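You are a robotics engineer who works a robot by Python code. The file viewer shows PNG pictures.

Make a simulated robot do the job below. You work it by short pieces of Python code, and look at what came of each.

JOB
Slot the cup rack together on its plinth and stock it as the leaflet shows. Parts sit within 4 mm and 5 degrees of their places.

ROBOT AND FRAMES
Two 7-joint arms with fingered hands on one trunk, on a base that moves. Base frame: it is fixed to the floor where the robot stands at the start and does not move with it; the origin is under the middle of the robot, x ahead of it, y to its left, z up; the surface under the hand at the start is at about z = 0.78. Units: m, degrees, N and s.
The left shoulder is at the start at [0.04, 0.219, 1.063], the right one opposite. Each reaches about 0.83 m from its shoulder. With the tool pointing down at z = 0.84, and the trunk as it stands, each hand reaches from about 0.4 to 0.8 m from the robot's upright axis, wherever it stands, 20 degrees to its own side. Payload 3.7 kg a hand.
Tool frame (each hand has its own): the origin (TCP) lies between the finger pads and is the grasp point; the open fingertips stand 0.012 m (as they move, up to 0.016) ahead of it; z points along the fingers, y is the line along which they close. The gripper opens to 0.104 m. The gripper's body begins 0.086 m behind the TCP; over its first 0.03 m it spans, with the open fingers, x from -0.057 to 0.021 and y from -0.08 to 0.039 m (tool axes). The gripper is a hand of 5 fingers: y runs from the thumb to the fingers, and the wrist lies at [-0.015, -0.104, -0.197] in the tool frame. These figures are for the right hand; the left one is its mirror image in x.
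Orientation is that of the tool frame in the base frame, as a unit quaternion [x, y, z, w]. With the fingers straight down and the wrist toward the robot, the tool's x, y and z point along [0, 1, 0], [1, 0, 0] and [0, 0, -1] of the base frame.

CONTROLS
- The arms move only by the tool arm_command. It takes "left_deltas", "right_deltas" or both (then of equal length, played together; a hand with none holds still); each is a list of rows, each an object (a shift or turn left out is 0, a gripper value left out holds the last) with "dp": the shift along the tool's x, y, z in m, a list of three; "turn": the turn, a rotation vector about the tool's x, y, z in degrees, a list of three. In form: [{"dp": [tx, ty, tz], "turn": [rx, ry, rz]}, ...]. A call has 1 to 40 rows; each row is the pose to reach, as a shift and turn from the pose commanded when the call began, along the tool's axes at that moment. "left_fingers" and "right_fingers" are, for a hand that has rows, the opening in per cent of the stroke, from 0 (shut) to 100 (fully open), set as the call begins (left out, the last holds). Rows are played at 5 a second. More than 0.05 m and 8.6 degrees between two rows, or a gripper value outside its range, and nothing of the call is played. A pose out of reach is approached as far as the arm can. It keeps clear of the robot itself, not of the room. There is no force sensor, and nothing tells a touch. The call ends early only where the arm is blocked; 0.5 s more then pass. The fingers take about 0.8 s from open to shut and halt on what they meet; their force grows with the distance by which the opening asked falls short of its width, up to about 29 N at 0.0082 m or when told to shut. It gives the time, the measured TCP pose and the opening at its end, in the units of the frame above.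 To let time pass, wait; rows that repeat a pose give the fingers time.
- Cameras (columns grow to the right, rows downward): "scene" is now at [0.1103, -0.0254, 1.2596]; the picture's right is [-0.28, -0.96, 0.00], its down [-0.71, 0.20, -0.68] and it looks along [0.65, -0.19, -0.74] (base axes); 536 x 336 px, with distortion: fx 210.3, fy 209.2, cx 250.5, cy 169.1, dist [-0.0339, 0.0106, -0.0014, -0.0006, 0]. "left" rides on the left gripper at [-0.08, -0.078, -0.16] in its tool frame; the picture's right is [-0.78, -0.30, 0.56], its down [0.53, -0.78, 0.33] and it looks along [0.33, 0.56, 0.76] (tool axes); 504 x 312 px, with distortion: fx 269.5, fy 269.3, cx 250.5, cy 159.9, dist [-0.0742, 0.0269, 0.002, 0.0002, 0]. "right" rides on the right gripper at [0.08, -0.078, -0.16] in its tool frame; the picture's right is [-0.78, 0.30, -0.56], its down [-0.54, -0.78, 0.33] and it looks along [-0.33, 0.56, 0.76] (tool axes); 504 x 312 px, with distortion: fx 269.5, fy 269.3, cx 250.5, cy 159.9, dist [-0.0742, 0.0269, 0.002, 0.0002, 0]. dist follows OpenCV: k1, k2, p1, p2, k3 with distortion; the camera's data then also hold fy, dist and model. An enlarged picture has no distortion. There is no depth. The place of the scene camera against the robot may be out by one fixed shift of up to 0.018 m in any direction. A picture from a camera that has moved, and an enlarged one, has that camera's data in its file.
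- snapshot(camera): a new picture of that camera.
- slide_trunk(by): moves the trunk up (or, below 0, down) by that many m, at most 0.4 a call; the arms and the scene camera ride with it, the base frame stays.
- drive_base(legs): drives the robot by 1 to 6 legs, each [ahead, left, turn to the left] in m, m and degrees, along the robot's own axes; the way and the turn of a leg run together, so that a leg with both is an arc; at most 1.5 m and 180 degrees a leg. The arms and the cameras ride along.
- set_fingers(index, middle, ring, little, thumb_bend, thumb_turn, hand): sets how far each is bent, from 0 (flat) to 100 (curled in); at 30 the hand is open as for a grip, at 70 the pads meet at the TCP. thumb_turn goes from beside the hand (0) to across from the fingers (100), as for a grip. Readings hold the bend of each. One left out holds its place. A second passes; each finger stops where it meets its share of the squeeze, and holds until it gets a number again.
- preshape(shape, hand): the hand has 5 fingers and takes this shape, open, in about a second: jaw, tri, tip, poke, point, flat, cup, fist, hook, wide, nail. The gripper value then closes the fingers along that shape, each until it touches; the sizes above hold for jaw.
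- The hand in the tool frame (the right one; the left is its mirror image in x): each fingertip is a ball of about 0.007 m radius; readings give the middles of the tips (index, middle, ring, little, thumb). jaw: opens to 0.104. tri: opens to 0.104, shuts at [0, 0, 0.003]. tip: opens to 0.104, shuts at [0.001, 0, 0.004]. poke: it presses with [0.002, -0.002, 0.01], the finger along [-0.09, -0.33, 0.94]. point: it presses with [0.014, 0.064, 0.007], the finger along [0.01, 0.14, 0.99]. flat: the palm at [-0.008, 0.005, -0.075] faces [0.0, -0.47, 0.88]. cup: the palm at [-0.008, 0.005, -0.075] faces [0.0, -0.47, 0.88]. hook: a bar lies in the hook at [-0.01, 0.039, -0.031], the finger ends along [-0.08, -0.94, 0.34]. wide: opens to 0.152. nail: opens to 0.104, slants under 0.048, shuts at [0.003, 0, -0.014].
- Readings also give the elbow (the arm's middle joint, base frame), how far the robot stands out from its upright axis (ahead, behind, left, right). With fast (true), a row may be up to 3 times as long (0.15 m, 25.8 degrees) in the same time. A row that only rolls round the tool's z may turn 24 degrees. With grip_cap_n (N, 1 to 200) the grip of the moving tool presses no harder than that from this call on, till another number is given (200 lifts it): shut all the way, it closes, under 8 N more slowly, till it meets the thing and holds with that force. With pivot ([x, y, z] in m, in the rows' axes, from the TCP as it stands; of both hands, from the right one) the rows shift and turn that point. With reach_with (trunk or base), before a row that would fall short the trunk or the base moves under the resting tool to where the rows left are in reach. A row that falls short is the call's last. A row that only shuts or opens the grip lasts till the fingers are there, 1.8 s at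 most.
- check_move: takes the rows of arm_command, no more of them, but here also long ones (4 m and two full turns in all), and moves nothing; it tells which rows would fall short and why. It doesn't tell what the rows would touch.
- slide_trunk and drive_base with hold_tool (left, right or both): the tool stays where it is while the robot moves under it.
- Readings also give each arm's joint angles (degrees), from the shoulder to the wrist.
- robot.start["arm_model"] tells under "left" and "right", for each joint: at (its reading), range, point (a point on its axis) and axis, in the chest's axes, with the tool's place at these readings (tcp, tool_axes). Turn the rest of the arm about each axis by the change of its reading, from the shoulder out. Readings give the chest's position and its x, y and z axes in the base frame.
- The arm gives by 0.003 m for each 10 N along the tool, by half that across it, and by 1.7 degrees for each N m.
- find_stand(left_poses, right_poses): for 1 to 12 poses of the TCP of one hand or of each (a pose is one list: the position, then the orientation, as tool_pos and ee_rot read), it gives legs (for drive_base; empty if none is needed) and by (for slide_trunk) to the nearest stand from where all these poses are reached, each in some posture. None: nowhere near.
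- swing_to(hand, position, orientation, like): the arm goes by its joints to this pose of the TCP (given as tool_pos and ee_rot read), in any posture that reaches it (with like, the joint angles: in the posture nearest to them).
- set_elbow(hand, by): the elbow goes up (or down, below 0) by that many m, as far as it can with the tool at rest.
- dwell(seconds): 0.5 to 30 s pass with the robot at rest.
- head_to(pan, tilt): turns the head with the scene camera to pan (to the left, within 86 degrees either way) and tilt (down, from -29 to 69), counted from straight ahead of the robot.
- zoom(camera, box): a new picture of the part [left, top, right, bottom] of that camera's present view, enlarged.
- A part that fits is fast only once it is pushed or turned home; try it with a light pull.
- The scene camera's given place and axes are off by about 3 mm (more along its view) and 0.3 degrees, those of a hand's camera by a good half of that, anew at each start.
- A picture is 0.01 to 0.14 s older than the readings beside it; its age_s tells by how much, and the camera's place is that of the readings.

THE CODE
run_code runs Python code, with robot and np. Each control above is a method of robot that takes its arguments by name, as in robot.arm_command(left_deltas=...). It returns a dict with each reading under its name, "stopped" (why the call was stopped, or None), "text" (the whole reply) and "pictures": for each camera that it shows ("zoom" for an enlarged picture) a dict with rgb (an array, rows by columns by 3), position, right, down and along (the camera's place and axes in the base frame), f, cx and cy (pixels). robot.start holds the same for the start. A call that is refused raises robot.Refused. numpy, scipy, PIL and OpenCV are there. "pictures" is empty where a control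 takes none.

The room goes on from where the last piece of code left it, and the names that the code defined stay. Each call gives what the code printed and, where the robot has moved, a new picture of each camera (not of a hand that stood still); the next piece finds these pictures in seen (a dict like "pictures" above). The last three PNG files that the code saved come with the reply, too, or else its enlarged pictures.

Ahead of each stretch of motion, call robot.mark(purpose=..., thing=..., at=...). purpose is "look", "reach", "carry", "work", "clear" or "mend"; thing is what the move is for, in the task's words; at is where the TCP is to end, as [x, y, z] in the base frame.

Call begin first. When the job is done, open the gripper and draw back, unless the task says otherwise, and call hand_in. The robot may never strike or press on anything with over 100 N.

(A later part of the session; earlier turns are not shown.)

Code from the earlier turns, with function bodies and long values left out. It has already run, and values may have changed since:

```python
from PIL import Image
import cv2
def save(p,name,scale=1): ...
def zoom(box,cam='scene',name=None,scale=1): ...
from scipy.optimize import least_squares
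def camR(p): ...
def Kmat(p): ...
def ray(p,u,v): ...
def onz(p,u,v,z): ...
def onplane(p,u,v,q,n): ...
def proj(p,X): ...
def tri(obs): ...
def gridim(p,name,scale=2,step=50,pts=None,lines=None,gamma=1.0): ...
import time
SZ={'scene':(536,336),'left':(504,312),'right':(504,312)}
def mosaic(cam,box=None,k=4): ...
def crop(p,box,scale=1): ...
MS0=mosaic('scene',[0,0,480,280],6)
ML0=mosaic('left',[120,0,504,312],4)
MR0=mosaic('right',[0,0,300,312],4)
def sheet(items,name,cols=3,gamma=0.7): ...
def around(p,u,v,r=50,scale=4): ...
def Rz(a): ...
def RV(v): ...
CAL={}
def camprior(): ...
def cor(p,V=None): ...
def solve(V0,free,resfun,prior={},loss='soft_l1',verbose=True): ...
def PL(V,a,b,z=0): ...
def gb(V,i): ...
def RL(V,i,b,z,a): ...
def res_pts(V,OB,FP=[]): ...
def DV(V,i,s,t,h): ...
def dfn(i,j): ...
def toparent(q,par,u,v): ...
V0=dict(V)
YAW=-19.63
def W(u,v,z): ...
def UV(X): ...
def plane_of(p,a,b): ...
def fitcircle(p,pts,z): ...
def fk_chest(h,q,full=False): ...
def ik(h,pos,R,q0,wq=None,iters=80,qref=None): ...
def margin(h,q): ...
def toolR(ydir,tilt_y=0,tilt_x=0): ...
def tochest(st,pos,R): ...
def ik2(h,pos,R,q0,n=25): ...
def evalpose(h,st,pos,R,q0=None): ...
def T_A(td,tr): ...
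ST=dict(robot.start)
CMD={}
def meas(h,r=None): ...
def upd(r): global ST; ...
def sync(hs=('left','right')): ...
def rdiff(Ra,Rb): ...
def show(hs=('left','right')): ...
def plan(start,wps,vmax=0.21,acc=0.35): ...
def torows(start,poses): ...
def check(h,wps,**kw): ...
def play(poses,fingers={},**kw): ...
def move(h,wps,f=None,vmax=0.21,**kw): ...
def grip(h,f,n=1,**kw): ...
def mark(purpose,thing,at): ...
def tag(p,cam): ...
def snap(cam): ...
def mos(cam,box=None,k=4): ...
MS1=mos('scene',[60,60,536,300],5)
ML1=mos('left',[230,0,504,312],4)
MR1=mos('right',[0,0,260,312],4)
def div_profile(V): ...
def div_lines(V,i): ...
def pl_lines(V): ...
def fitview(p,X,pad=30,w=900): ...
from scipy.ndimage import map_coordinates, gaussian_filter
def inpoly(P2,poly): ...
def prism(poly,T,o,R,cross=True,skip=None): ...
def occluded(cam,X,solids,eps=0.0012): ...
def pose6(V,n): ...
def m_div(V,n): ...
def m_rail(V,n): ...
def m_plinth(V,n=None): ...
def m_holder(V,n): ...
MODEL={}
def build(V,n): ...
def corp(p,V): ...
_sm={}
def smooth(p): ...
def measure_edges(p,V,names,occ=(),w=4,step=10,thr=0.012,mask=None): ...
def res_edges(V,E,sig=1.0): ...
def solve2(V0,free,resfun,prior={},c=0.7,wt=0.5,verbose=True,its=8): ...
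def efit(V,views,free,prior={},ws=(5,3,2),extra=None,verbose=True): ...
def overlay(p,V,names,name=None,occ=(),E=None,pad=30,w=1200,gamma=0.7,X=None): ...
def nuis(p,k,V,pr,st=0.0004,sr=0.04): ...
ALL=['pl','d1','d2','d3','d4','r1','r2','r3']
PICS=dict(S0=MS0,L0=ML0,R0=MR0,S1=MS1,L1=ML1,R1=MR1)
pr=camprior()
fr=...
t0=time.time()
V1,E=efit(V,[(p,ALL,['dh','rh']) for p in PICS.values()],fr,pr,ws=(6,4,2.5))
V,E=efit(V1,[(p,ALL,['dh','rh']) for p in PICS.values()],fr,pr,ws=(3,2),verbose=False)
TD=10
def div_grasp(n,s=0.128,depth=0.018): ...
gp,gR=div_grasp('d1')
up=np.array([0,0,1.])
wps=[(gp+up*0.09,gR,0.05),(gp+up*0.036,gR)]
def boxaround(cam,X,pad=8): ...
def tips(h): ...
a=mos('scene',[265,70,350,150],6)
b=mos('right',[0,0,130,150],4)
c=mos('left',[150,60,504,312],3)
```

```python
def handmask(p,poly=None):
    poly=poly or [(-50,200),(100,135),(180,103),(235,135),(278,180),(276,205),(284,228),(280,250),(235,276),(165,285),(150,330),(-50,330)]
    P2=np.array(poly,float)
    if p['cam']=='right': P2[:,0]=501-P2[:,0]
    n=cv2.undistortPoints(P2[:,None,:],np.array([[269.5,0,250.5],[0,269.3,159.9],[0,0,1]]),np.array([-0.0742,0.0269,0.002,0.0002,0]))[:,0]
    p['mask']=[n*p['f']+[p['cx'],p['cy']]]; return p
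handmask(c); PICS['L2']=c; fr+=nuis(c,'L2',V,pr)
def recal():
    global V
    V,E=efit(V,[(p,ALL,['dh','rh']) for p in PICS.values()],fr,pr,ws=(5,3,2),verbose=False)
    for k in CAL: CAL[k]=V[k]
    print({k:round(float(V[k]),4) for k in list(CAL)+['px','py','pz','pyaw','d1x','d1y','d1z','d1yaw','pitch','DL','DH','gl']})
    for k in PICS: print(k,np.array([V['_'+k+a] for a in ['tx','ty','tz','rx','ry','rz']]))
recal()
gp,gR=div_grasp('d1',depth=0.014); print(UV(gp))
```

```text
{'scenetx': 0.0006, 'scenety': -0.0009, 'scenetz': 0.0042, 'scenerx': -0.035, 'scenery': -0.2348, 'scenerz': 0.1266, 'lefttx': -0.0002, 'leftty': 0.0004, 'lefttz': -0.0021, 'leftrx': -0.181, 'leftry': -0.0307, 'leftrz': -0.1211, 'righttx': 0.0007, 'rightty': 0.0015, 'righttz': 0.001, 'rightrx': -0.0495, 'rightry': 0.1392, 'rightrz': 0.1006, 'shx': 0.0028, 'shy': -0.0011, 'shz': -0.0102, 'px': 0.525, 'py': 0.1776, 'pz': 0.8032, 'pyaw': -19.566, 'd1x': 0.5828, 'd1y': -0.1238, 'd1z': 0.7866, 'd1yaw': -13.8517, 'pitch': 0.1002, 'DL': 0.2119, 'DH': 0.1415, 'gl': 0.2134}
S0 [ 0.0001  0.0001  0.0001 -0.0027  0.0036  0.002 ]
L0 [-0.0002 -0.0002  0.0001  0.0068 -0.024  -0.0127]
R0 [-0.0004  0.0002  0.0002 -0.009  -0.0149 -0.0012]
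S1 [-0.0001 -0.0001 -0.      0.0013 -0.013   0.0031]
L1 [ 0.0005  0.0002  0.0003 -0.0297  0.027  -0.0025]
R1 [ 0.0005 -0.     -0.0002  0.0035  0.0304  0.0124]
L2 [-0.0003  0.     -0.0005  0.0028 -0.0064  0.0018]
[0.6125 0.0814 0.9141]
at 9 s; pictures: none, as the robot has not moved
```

```python
sync(['left'])
mark('reach','divider',gp)
move('left',[(gp,gR,0,0.08)],f=12); show(['left'])
grip('left',0); show(['left']); print(ST['left_fingertips'])
a=mos('scene',[265,80,350,150],6); c=handmask(mos('left',[150,60,504,312],3))
gridim(cor(a),'l0.png',2,pts=tips('left'),gamma=0.6);overlay(c,V,['d1','d2'],'l2.png',['dh']);
```

```text
left uv [0.6118 0.0811 0.9156] err mm [-0.7 -0.3  1.5] deg [ 0.15 -0.27 -0.33] w 0.0128 q [64.6, 20.2, -51.2, 62.0, 79.8, -73.0, -59.4] elb [0.32 0.31 1.06] bend [70.0, 68.0, 68.0, 70.0, 65.0, 100.0]
t 10.6 base [-0.0015  0.0002] -0.17 chest [0.0029 0.0008 1.1833] out [0.667, 0.329, 0.393, 0.521]
left uv [0.6118 0.0823 0.9146] err mm [-0.7  1.   0.5] deg [ 0.1  -0.04 -0.33] w 0.007 q [64.5, 20.2, -51.2, 61.8, 79.8, -73.1, -59.5] elb [0.32 0.31 1.07] bend [70.0, 69.0, 69.0, 70.0, 68.0, 100.0]
t 11.5 base [-0.0015  0.0002] -0.17 chest [0.0031 0.0008 1.1833] out [0.667, 0.329, 0.392, 0.522]
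[[-0.0003, 0.0075, 0.0031], [0.0112, 0.0089, 0.0026], [0.0279, 0.009, 0.0], [0.0427, 0.0077, -0.0122], [-0.0001, -0.0061, 0.0007]]
at 11 s; pictures: scene, left, l0.png, l2.png
```

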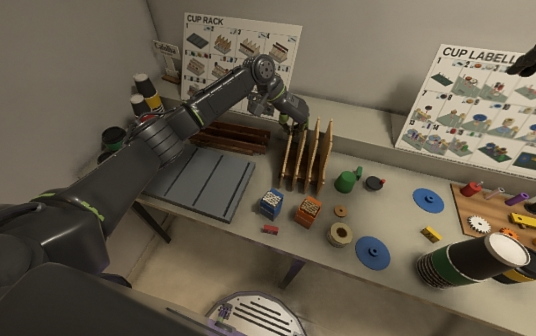

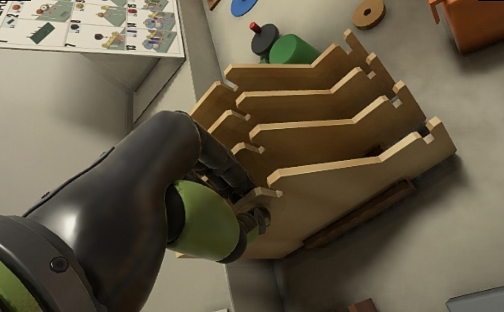

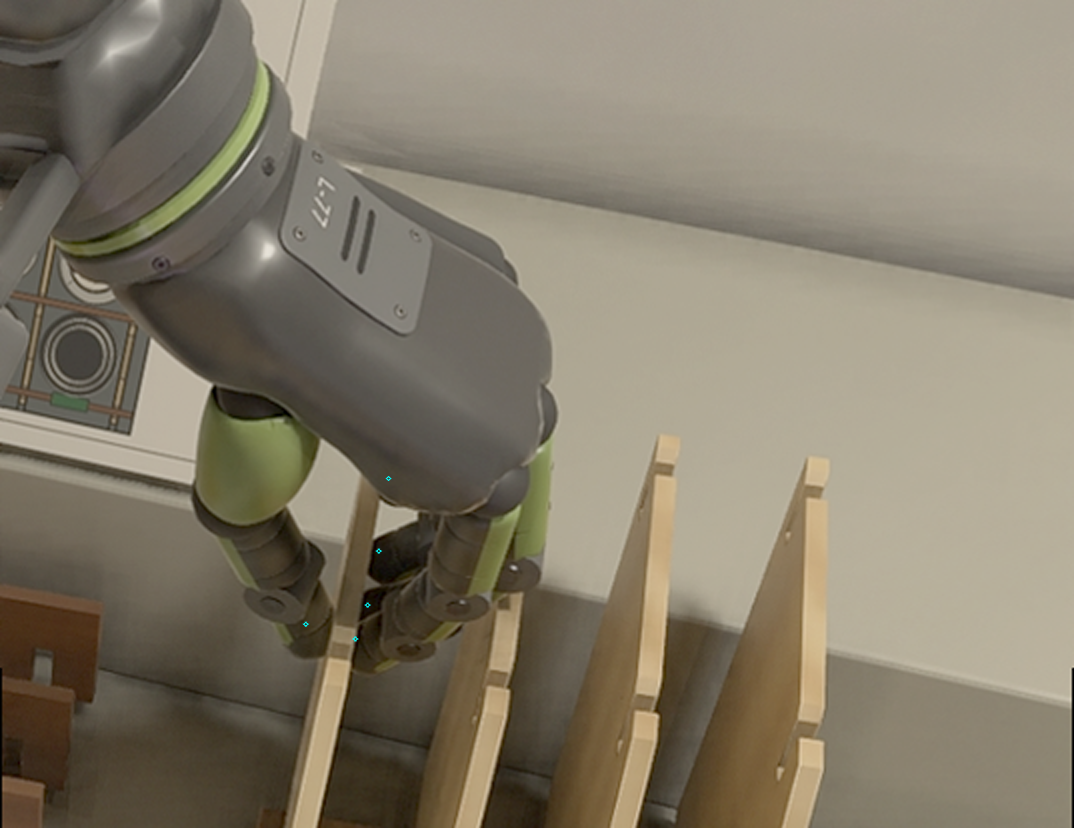

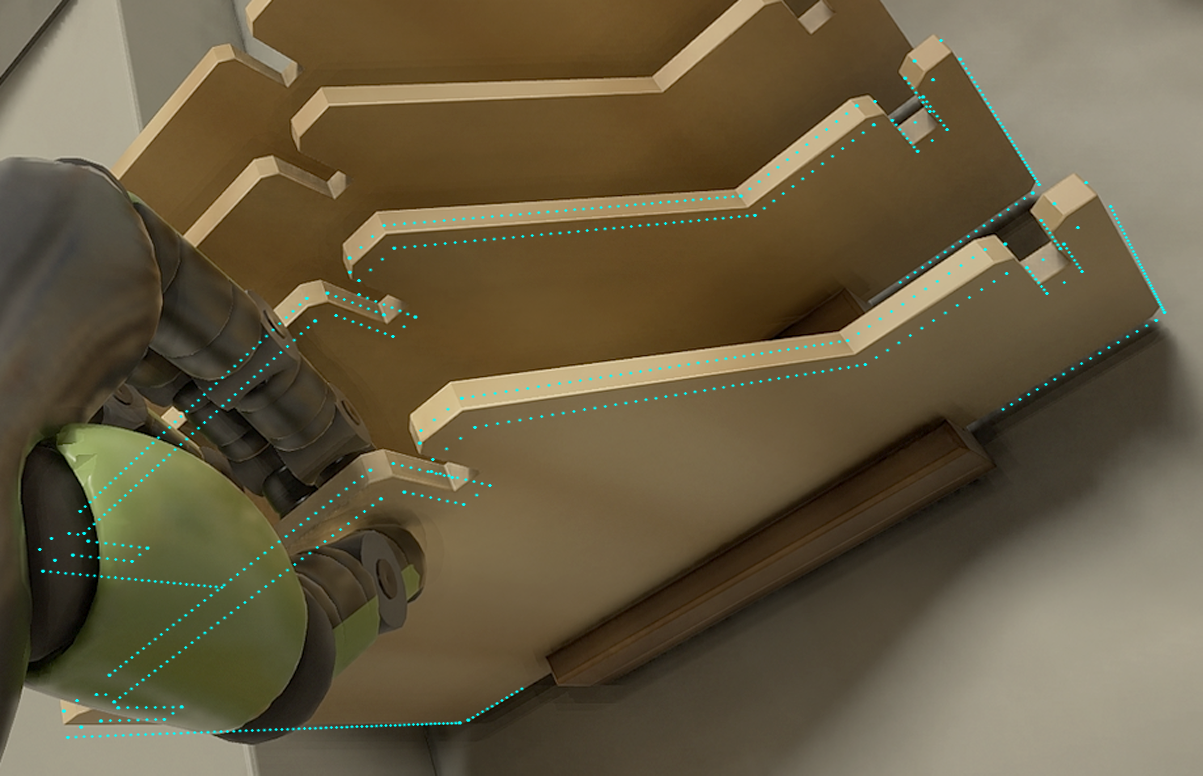

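```python
def P6(n): return [n+a for a in ['x','y','z','yaw','roll','pit']]
def prn(V,n):
    o,R=pose6(V,n); print(n,UV(o),'yaw',round(V[n+'yaw']-YAW,2),'roll',round(V[n+'roll'],2),'pit',round(V[n+'pit'],2))
a2=mos('scene',[265,100,350,200],5)
def scenemask(p,h,extra=[]):
    "hull of the hand and forearm in a scene picture"
    P_,R=meas(h); sx=1 if h=='left' else -1
    B=np.array([[sx*x,y,z] for x in(-.024,.058) for y,z in [(-.03,.012),(.03,.012),(.055,-.03),(.045,-.11),(-.065,-.05),(-.15,-.2),(-.06,-.25)]])@R.T+P_
    q=cor(p); hull=cv2.convexHull(proj(q,B).astype(np.float32))[:,0]; p['mask']=[hull]+extra; return p
scenemask(a2,'left')
Vt=dict(V);pr2={}; f2=nuis(c,'c',Vt,pr2,0.0007,0.08)+nuis(a2,'a',Vt,pr2,0.0003,0.03)
for n in ['d1','d2','d3','d4']: f2+=P6(n)
pr2.update({n+'z':(V[n+'z'],0.0003) for n in ['d3','d4']});pr2.update({n+k:(V[n+k],0.0003) for n in ['d4'] for k in 'xy'})
Vt,E=efit(Vt,[(c,['d1','d2','d3','d4'],['dh']),(a2,['d1','d2','d3','d4'],['dh'])],f2,pr2,ws=(14,8,4,2.5),verbose=False)
for n in ['d1','d2','d3','d4']: prn(V,n);prn(Vt,n)
overlay(c,Vt,['d1','d2','d3','d4'],'l2.png',['dh']);overlay(a2,Vt,['d1','d2','d3','d4'],'l1.png',['dh'],w=900);
```

```text
d1 [0.5905 0.0792 0.7866] yaw 5.78 roll 0.04 pit 0.0
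d1 [0.5904 0.0794 0.787 ] yaw 6.12 roll 1.44 pit 0.18
d2 [0.5946 0.0394 0.7866] yaw 5.78 roll 0.07 pit 0.0
d2 [0.5945 0.0392 0.7866] yaw 5.78 roll 1.4 pit 0.01
d3 [ 0.5986 -0.0005  0.7866] yaw 5.8 roll 0.05 pit 0.0
d3 [ 0.5985 -0.0006  0.7866] yaw 5.83 roll 0.05 pit 0.0
d4 [ 0.6026 -0.0403  0.7866] yaw 5.79 roll 0.04 pit 0.0
d4 [ 0.6026 -0.0404  0.7867] yaw 5.83 roll 0.04 pit 0.01
at 11 s; pictures: l2.png, l1.png
```

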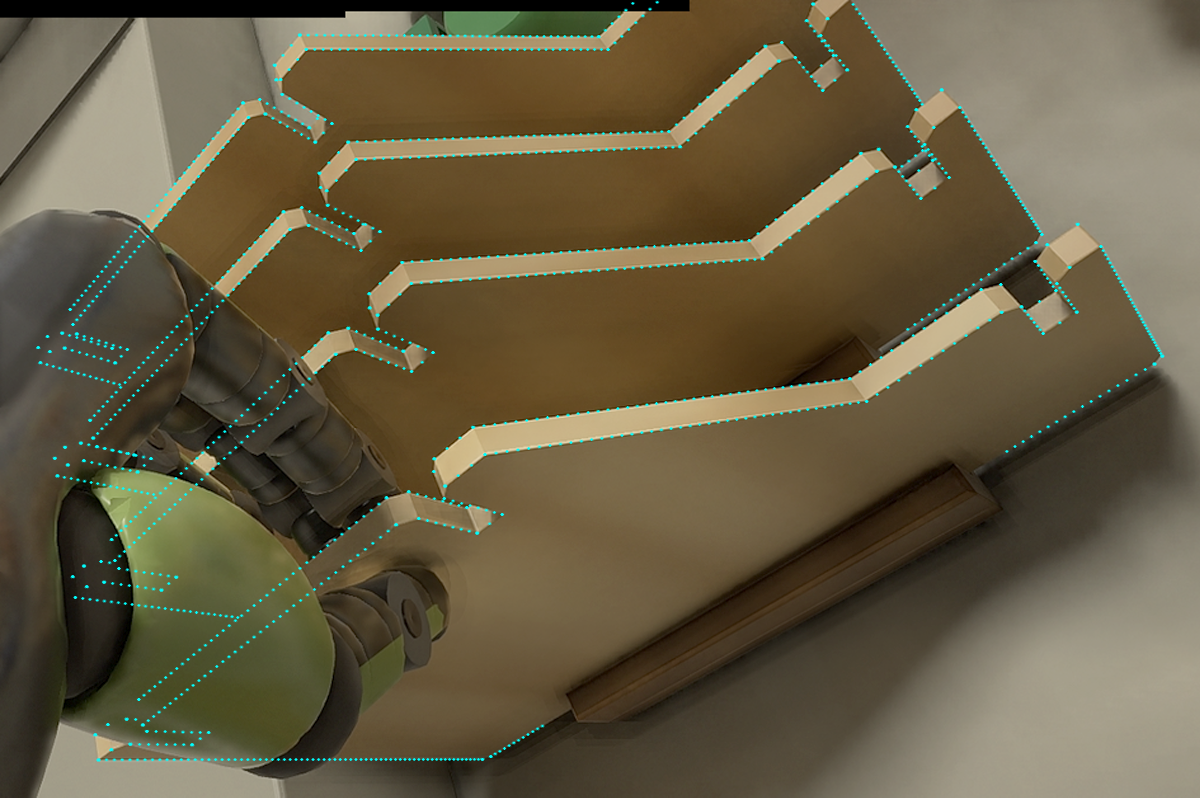

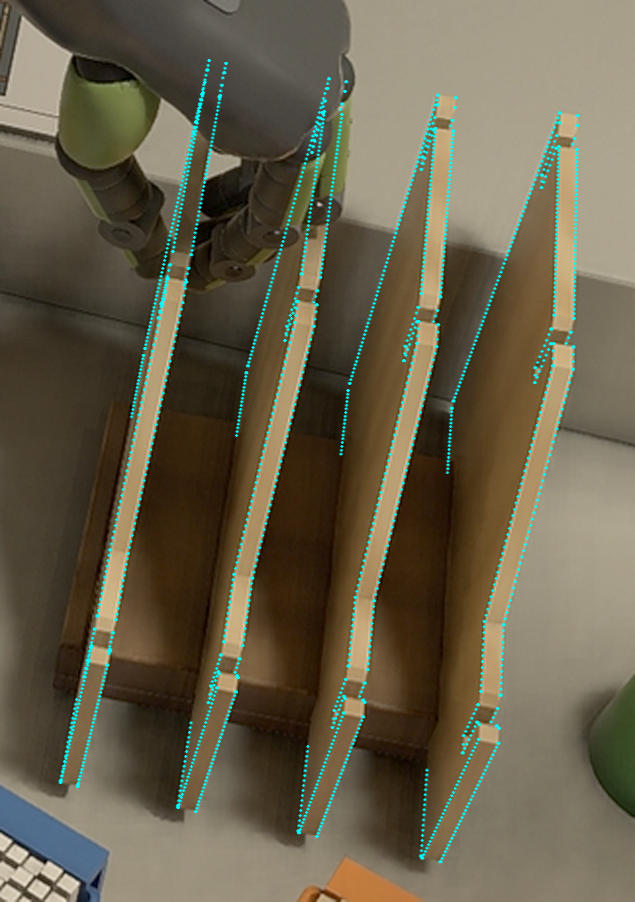

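```python
def setpose(V,n,o,R):
    V[n+'x'],V[n+'y'],V[n+'z']=o
    yaw=np.degrees(np.arctan2(R[1,0],R[0,0]))
    s=least_squares(lambda x:rdiff(Rz(x[0])@RV([x[1],x[2],0]),R),[yaw,0,0]); V[n+'yaw'],V[n+'roll'],V[n+'pit']=s.x
def rel(a,b): return a[1].T@(b[0]-a[0]),a[1].T@b[1]
def comp(a,b): return a[0]+a[1]@b[0],a[1]@b[1]
def inv(a): return -a[1].T@a[0],a[1].T
INH=rel(meas('left'),pose6(Vt,'d1'))
for n in ['d1','d2']: setpose(V,n,*pose6(Vt,n))
p0,R0_=CMD['left']; lv=W(0,1,0)
mark('carry','divider',p0+up*0.058+lv*0.002)
move('left',[(p0+up*0.006+lv*0.002,None,0.003,0.05),(p0+up*0.058+lv*0.002,None,0,0.08)]); show(['left']); print(ST['left_fingertips'])
setpose(V,'d1',*comp(meas('left'),INH))
c=handmask(mos('left',[150,100,504,312],3)); a2=scenemask(mos('scene',[265,80,350,200],5),'left')
overlay(c,V,['d1'],'l2.png');overlay(a2,V,['d1','d2','d3','d4'],'l1.png',['dh'],w=900);
```

```text
left uv [0.6105 0.0821 0.9725] err mm [-2.  -1.3  0.4] deg [ 0.21 -0.12 -0.08] w 0.006 q [69.4, 20.8, -49.6, 64.3, 80.7, -78.5, -55.1] elb [0.33 0.32 1.09] bend [70.0, 70.0, 70.0, 71.0, 68.0, 100.0]
t 13.0 base [-0.0015  0.0002] -0.17 chest [0.0034 0.0008 1.1833] out [0.666, 0.329, 0.396, 0.521]
[[-0.0076, 0.009, 0.0032], [0.0112, 0.0089, 0.0026], [0.0271, 0.0087, 0.0006], [0.0427, 0.0052, -0.0131], [-0.0025, -0.006, 0.0011]]
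at 13 s; pictures: scene, left, l2.png, l1.png
```

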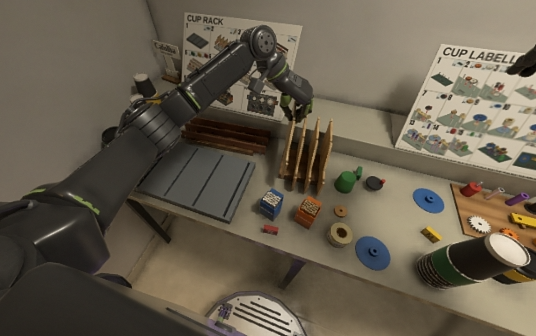

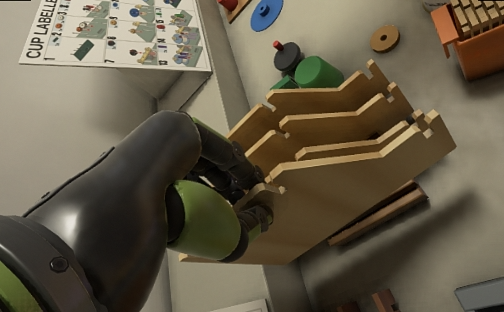

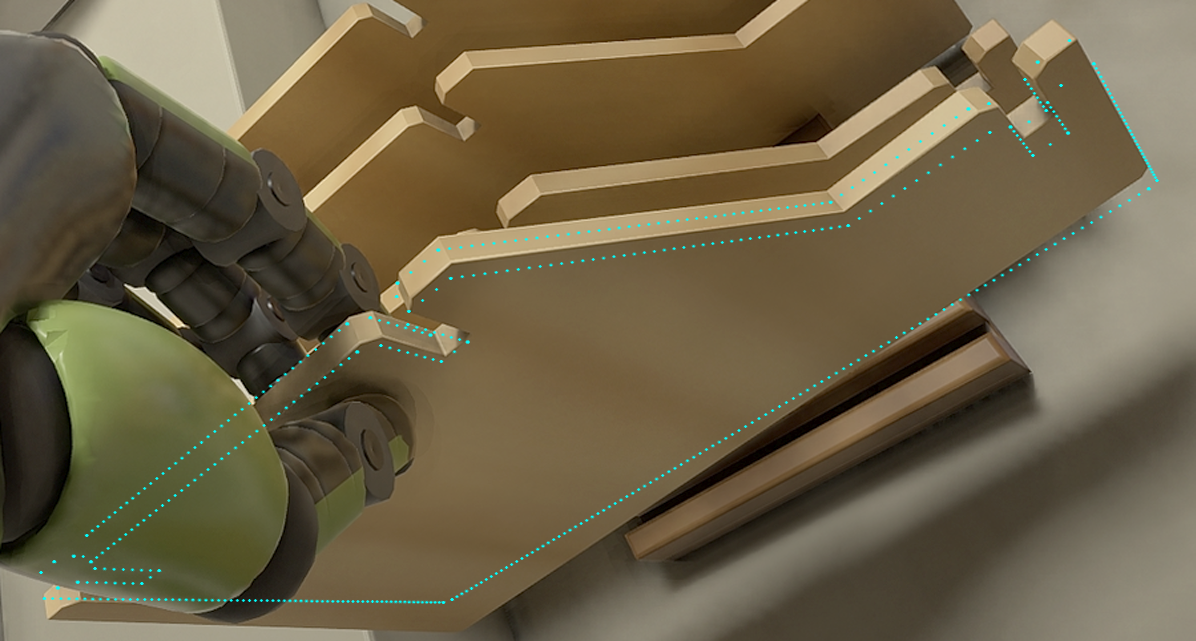

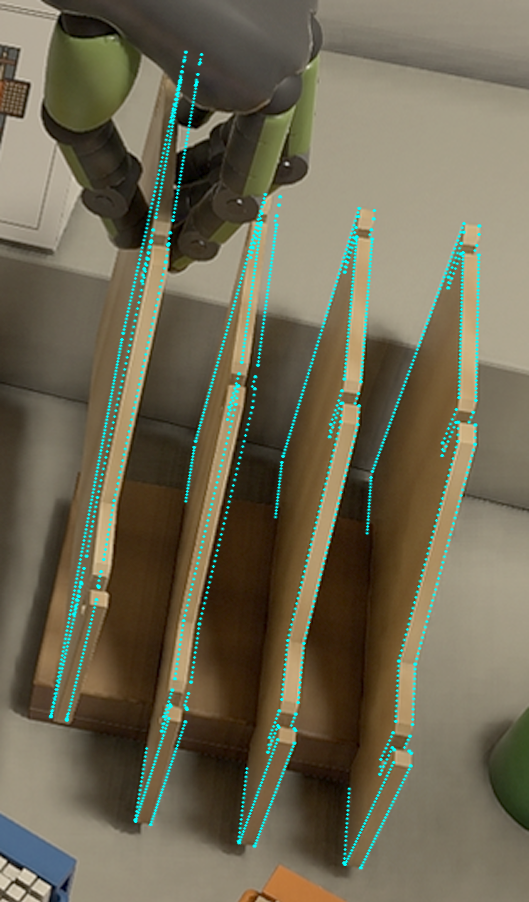

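```python
def gradmaps(p,sig):
    im=gaussian_filter((p['rgb']/255.).astype(np.float32)**0.6,(0.8,0.8,0))
    gx=np.gradient(im,axis=1);gy=np.gradient(im,axis=0); out=[]
    for k in range(8):
        a=np.pi*k/8; m=np.sqrt((gx**2+gy**2).sum(2)); g=np.linalg.norm(gx*np.cos(a)+gy*np.sin(a),axis=2)
        g=np.where(g>0.92*m,np.minimum(g,0.03),0); out.append(g)
    return out
def coarse(V,views,n,centre,sd,N=1500,seed=0):
    "cross-entropy search of the pose of n, turned about centre; sd: 3 shifts (table axes), 3 turns"
    rng=np.random.default_rng(seed); o,R=pose6(V,n); data=[]
    for p,names,occ in views:
        q=corp(p,V); m=build(V,n); solids=sum([build(V,k)['solid'] for k in list(names)+list(occ)],[])
        A,B=m['A'],m['B'];Lp=np.linalg.norm(proj(q,B)-proj(q,A),axis=1);X=[];D=[]
        for a,b,l in zip(A,B,Lp):
            if l<8: continue
            k=int(min(max(1,l/15),12))
            for t in (np.arange(k)+.5)/k: X.append(a+(b-a)*t);D.append(b-a)
        X=np.array(X);D=np.array(D);x=proj(q,X);ok=~occluded(q['position'],X,solids)&(x>0).all(1)&(x[:,0]<p['rgb'].shape[1])&(x[:,1]<p['rgb'].shape[0])
        for poly in p.get('mask',[]): ok&=~inpoly(x,np.array(poly,float))
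        X,D=X[ok],D[ok];tg=proj(q,X+D*0.01)-proj(q,X);kk=(np.round((np.arctan2(tg[:,1],tg[:,0])+np.pi/2)/(np.pi/8)).astype(int))%8
        data.append((q,X,kk,gradmaps(p,0)))
    mu=np.zeros(6);C=np.diag(np.array(sd,float)**2);Ry=Rz(YAW)
    def T(z,X): return (X-centre)@RV(Ry@z[3:]).T+centre+Ry@z[:3]
    for sig in (8,6,4,3,2,1.5):
        G=[np.stack([cv2.GaussianBlur(g,(0,0),sig) for g in d[3]]) for d in data]
        for rep in range(2):
            Z=rng.multivariate_normal(mu,C,N//2);S=np.zeros(len(Z))
            for (q,X,kk,_),g in zip(data,G):
                if not len(X): continue
                x=np.round(proj(q,np.concatenate([T(z,X) for z in Z]))).astype(int);x[:,0]=x[:,0].clip(0,g.shape[2]-1);x[:,1]=x[:,1].clip(0,g.shape[1]-1)
                S+=g[np.tile(kk,len(Z)),x[:,1],x[:,0]].reshape(len(Z),-1).mean(1)
            S*=1-0.01*((Z/np.array(sd))**2).sum(1)
            b=Z[np.argsort(-S)[:40]];mu=b.mean(0);C=np.cov(b.T)*1.5+np.diag(np.array(sd)**2)*1e-3
    V=dict(V);setpose(V,n,T(mu,o[None])[0],RV(Ry@mu[3:])@R);return V
def quality(V,E):
    return [(e['p']['cam'],e['n'],len(e['I']),float(np.mean(np.abs(res_edges(V,[e]))<0.8).round(2))) for e in E if len(e['I'])]
views=[(c,['d1'],[]),(a2,['d1'],[])]
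Vt=coarse(V,views,'d1',meas('left')[0],[.001,.002,.001,3,1.5,4])
pr2={}; f2=nuis(c,'c',Vt,pr2,0.0004,0.05)+nuis(a2,'a',Vt,pr2,0.0003,0.03)+P6('d1')
Vt,E=efit(Vt,[(c,['d1','d3','d4'],['d2','dh']),(a2,['d1','d3','d4'],['d2','dh'])],f2,pr2,ws=(6,4,2.5),verbose=False); prn(Vt,'d1');print(quality(Vt,E))
overlay(c,Vt,['d1'],'l2.png');overlay(a2,Vt,['d1'],'l1.png',w=900);
```

```text
d1 [0.5877 0.0841 0.8447] yaw 9.87 roll 3.51 pit -0.35
[('left', 'd1', 186, 0.95), ('left', 'd3', 98, 0.96), ('left', 'd4', 38, 1.0), ('scene', 'd1', 79, 0.87), ('scene', 'd3', 112, 0.93), ('scene', 'd4', 116, 0.91)]
at 13 s; pictures: l2.png, l1.png
```

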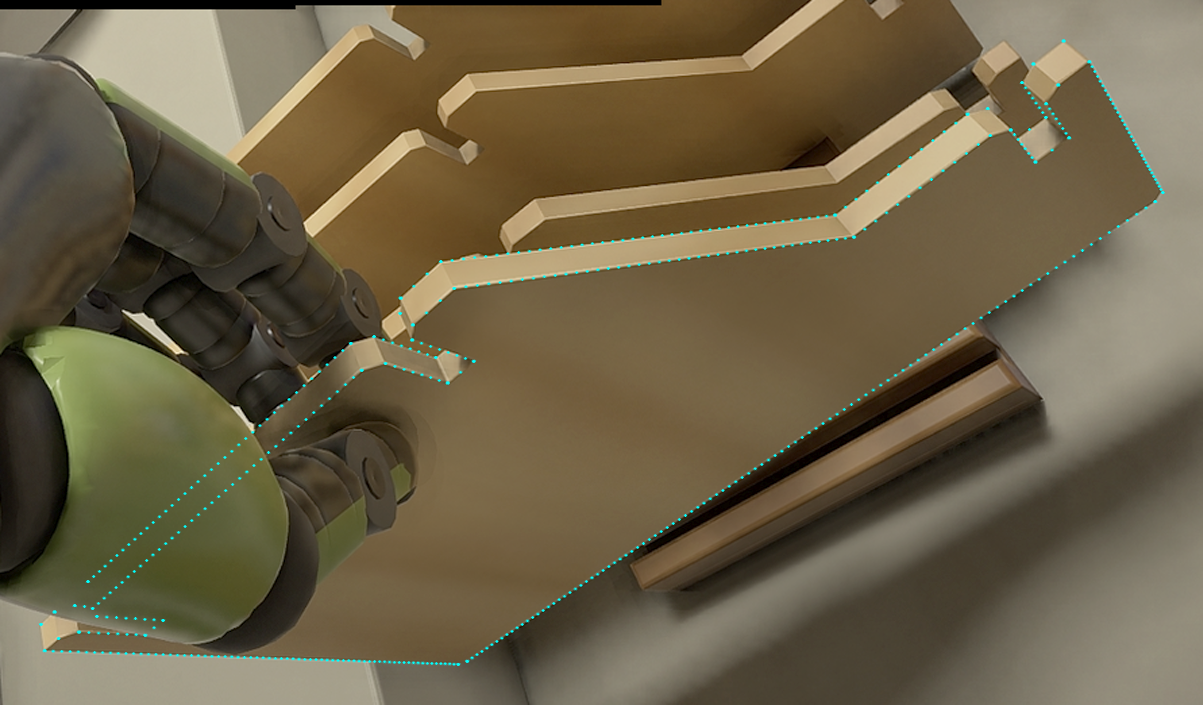

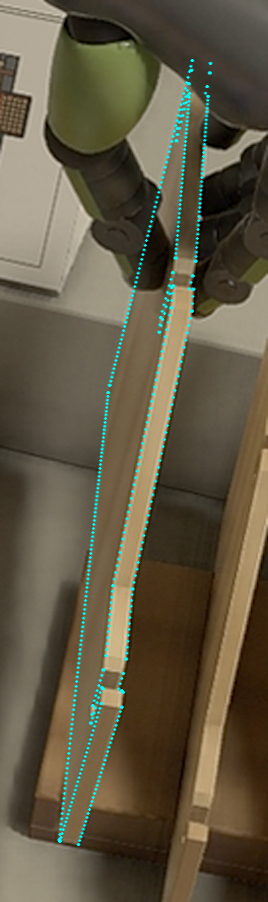

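```python
setpose(V,'d1',*pose6(Vt,'d1'))
INH=rel(meas('left'),pose6(V,'d1')); INHD=INH; print(INH)
def groove(i,dz): return PL(V,0,gb(V,i),dz),Rz(V['pyaw'])
def hand_for(objpose,inh=None): return comp(objpose,inv(INH if inh is None else inh))
sync(['left'])
hp=hand_for(groove(1,0.007)); p0,R0_=CMD['left']
mid=W(0.575,0.19,p0[2]+0.004)
wps=[(mid,hp[1],0.06),(hp[0]+up*0.034,hp[1],0.025),(hp[0],hp[1],0,0.08)]
check('left',wps); print(UV(hp[0]))
```

```text
(array([-0.0446, -0.0039,  0.1219]), array([[ 0.9828, -0.0615,  0.1743],
       [-0.0726, -0.9957,  0.058 ],
       [ 0.17  , -0.0696, -0.983 ]]))
16 every row is in reach
left fingertips at the last pose, as now bent (base frame): [[0.59, 0.309, 0.932], [0.607, 0.301, 0.936], [0.621, 0.297, 0.941], [0.635, 0.294, 0.957], [0.601, 0.32, 0.934]]
[0.4576 0.4959 0.938 ]
at 13 s; pictures: scene
```

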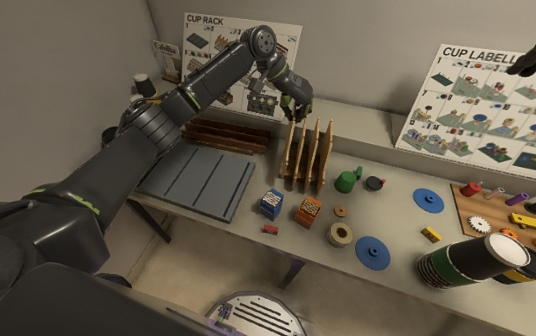

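```python
mark('carry','divider',hp[0])
move('left',wps); show(['left'])
setpose(V,'d1',*comp(meas('left'),INH))
c=handmask(mos('left',[150,60,504,312],3)); a2=scenemask(mos('scene',[110,100,260,225],6),'left')
overlay(c,V,['d1','pl'],'l2.png');overlay(a2,V,['d1','pl'],'l1.png',w=1100);
```

```text
left uv [0.4592 0.4966 0.9357] err mm [ 1.6  0.7 -2.3] deg [ 0.05 -0.02 -0.19] w 0.0058 q [53.6, 62.1, -33.2, 51.4, 104.1, -103.8, -110.0] elb [0.18 0.49 1.1 ] bend [69.0, 70.0, 69.0, 71.0, 68.0, 100.0]
t 17.3 base [-0.0015  0.0002] -0.17 chest [0.0023 0.0011 1.1812] out [0.552, 0.331, 0.673, 0.518]
at 17 s; pictures: scene, left, l2.png, l1.png
```

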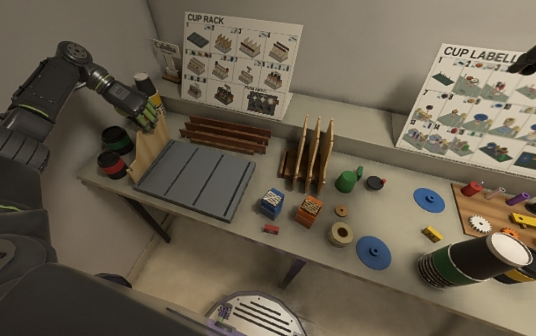

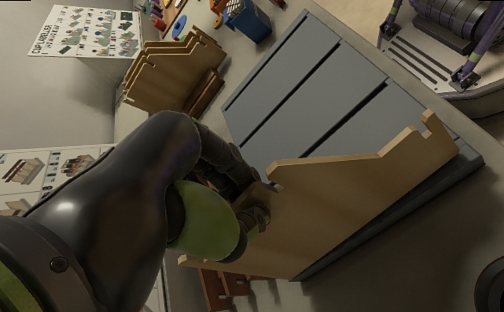

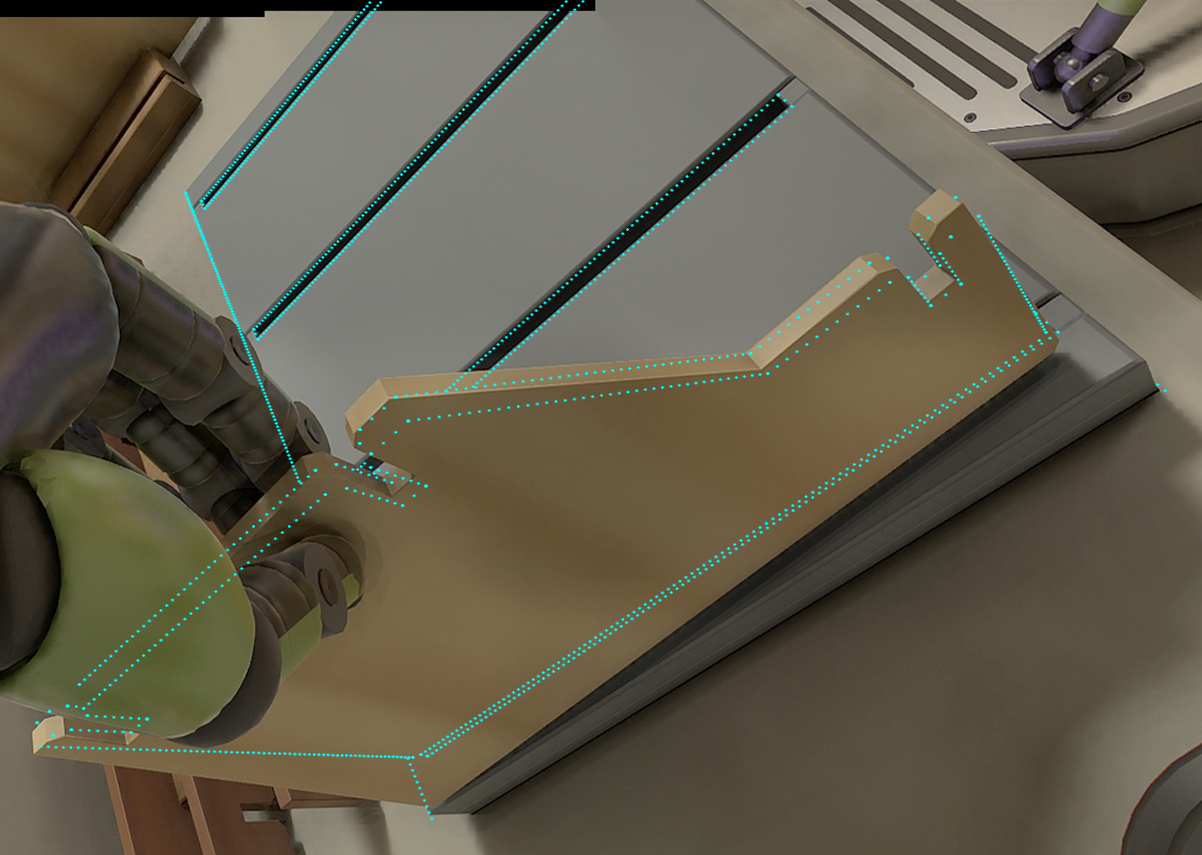

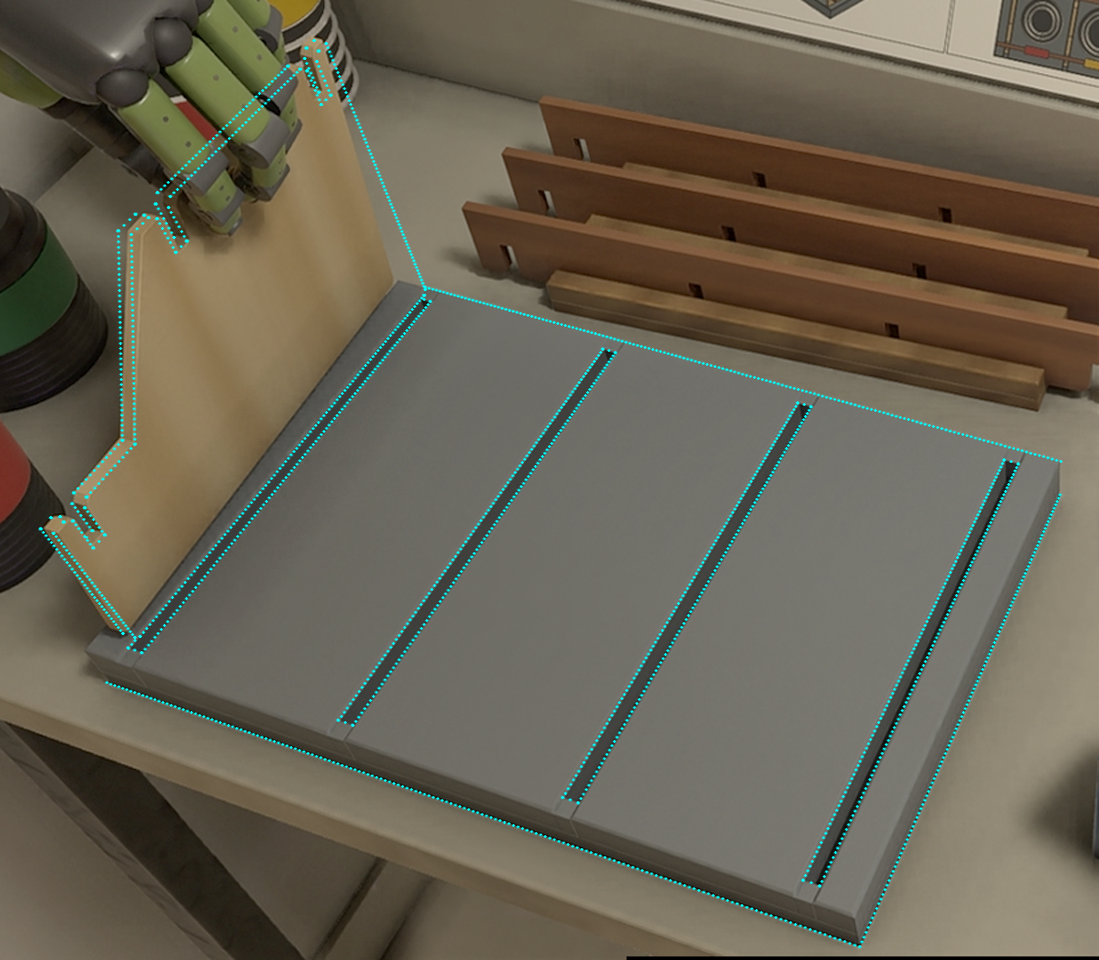

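```python
def locate(n,pics,static,occ=(),sd=[.001,.002,.001,3,1.5,3],h='left',ws=(6,4,2.5),co=True):
    global V
    Vt=dict(V); pr2={}; f2=[]
    for i,p in enumerate(pics): f2+=nuis(p,'t%d'%i,Vt,pr2,0.001 if p['cam']!='scene' else 0.0005,0.1 if p['cam']!='scene' else 0.05)
    if co: Vt=coarse(Vt,[(p,[n],list(static)+list(occ)) for p in pics],n,meas(h)[0],sd)
    Vt,E=efit(Vt,[(p,[n]+list(static),list(occ)) for p in pics],f2+P6(n),pr2,ws=ws,verbose=False)
    setpose(V,n,*pose6(Vt,n)); prn(V,n); print(quality(Vt,E)); print([np.array([Vt['_t%d'%i+a] for a in ['tx','ty','tz','rx','ry','rz']]) for i in range(len(pics))])
    return Vt
Vt=locate('d1',[c,a2],['pl'],sd=[.001,.003,.001,5,2,5])
overlay(c,Vt,['d1','pl'],'l2.png');overlay(a2,Vt,['d1','pl'],'l1.png',w=1100);
INH2=rel(meas('left'),pose6(V,'d1')); print(rdiff(INH2[1],INH[1]),INH2[0]); print(ST['left_fingertips']); print(UV(groove(1,0)[0]))
```

```text
d1 [0.4357 0.5064 0.8098] yaw 3.12 roll 6.25 pit -0.01
[('left', 'd1', 191, 0.88), ('left', 'pl', 131, 1.0), ('scene', 'd1', 113, 0.88), ('scene', 'pl', 329, 0.99)]
[array([ 0.0005,  0.0002, -0.0004, -0.0228,  0.0355,  0.0127]), array([-0.0001, -0.0001,  0.    ,  0.0087, -0.0215,  0.0148])]
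[ 6.6396 -0.4557 -2.1467] [-0.0456 -0.0152  0.1191]
[[-0.0057, 0.0085, 0.0035], [0.0112, 0.0089, 0.0026], [0.0278, 0.0079, 0.0014], [0.0427, 0.0052, -0.0131], [-0.0003, -0.0049, 0.0]]
[0.4347 0.494  0.8032]
at 17 s; pictures: l2.png, l1.png
```

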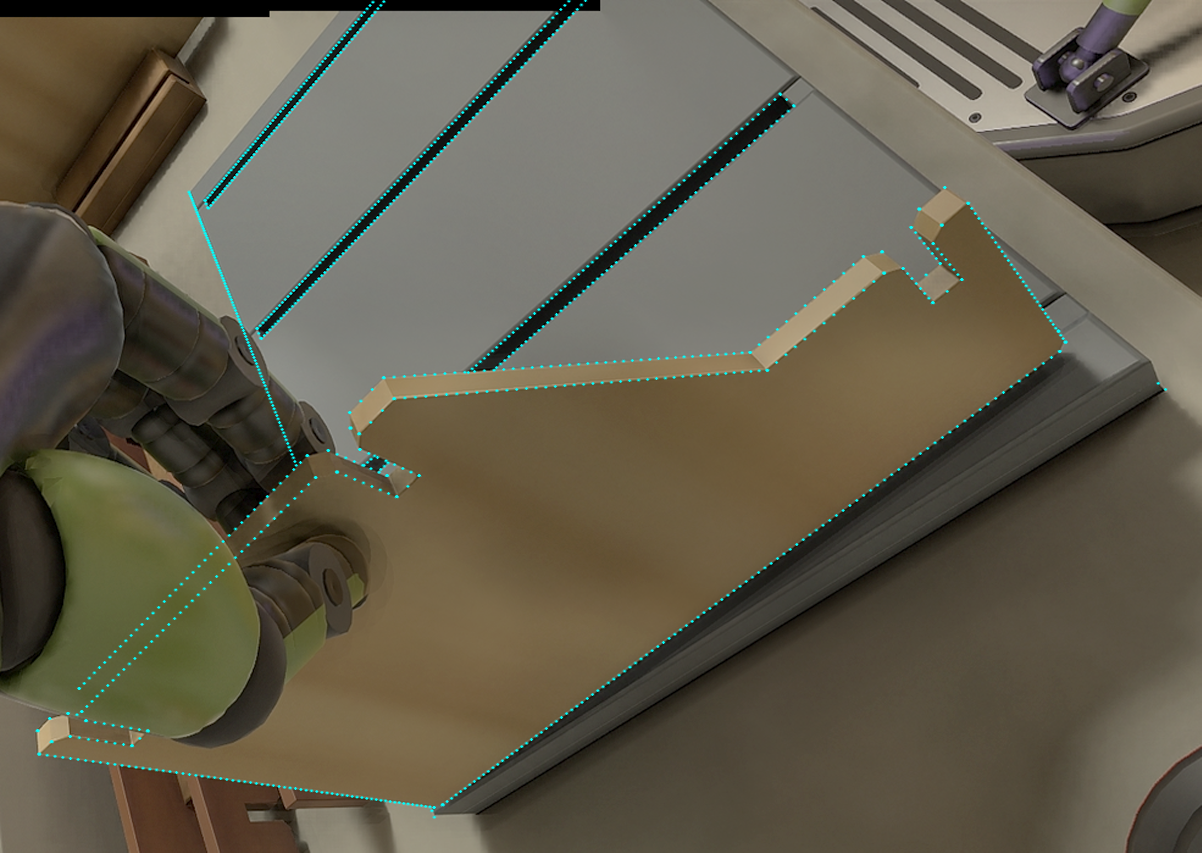

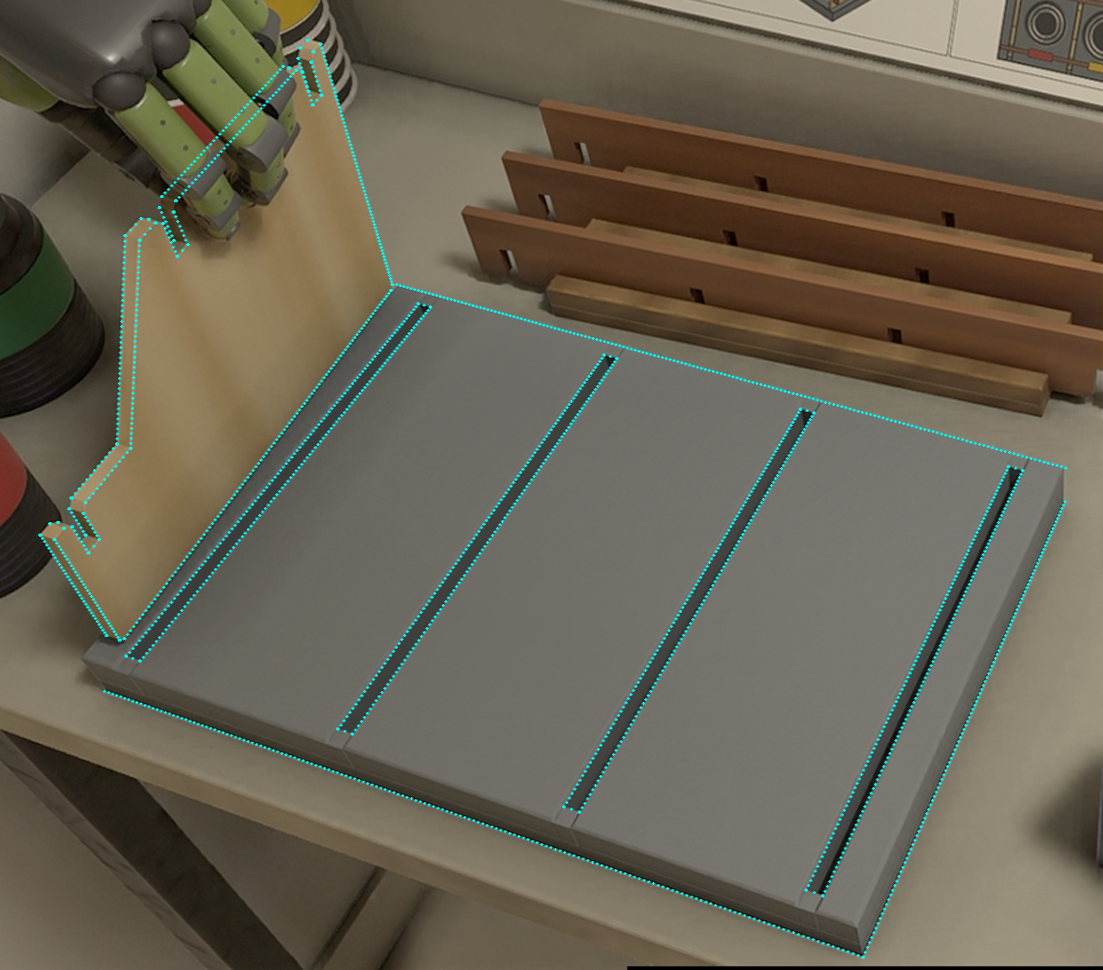

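```python
INH=INH2
def goal(h,n,target):
    "commanded hand pose that brings the held part n from where it was measured to target"
    T=comp(target,inv(pose6(V,n))); m=meas(h); m2=comp(T,m)
    return CMD[h][0]+m2[0]-m[0],T[1]@CMD[h][1]
hp=goal('left','d1',groove(1,0.0035))
wps=[(hp[0],hp[1],0,0.06)]
r=check('left',wps)
if 'every row is in reach' in r['text']:
    mark('carry','divider',hp[0]); move('left',wps); show(['left'])
    def look_div(n,static=['pl'],occ=[],box=[110,100,260,225],**kw):
        global c,a2,Vt,INH
        setpose(V,n,*comp(meas('left'),INH))
        c=handmask(mos('left',[150,60,504,312],3)); a2=scenemask(mos('scene',box,6),'left')
        Vt=locate(n,[c,a2],static,occ,**kw); I2=rel(meas('left'),pose6(V,n)); print('in-hand change',rdiff(I2[1],INH[1]).round(2),((I2[0]-INH[0])*1000).round(1)); INH=I2
        overlay(c,Vt,[n]+list(static),'l2.png',occ,w=900);overlay(a2,Vt,[n]+list(static),'l1.png',occ,w=900)
    def gerr(n,i):
        o,R=rel(groove(i,0),pose6(V,n)); print('front',((o+R@[-.106,0,0])*1000).round(2),'back',((o+R@[.106,0,0])*1000).round(2),'roll',round(V[n+'roll'],2))
    look_div('d1'); gerr('d1',1)
```

```text
5 every row is in reach
left fingertips at the last pose, as now bent (base frame): [[0.591, 0.308, 0.93], [0.605, 0.302, 0.934], [0.62, 0.296, 0.939], [0.633, 0.295, 0.955], [0.601, 0.319, 0.932]]
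left uv [0.4573 0.4969 0.9332] err mm [ 1.4  1.  -2.1] deg [-0.3  -0.12 -0.15] w 0.0053 q [57.3, 58.5, -33.3, 40.3, 104.6, -109.8, -117.6] elb [0.2  0.48 1.1 ] bend [69.0, 70.0, 69.0, 71.0, 68.0, 100.0]
t 18.6 base [-0.0015  0.0002] -0.17 chest [0.0023 0.0012 1.1812] out [0.552, 0.331, 0.694, 0.518]
d1 [0.435  0.4943 0.8063] yaw -1.33 roll -0.16 pit -0.14
[('left', 'd1', 192, 0.82), ('left', 'pl', 163, 0.94), ('scene', 'd1', 121, 0.88), ('scene', 'pl', 295, 0.99)]
[array([ 0.0016,  0.0005, -0.0002, -0.0239,  0.1164,  0.1025]), array([-0.0001, -0.0001,  0.    ,  0.0099, -0.0176,  0.0195])]
in-hand change [-0.08 -0.2   1.43] [ 0.1 -1.   0.4]
front [-105.68    2.91    2.88] back [106.26  -2.25   3.41] roll -0.16
at 19 s; pictures: scene, left, l2.png, l1.png
```

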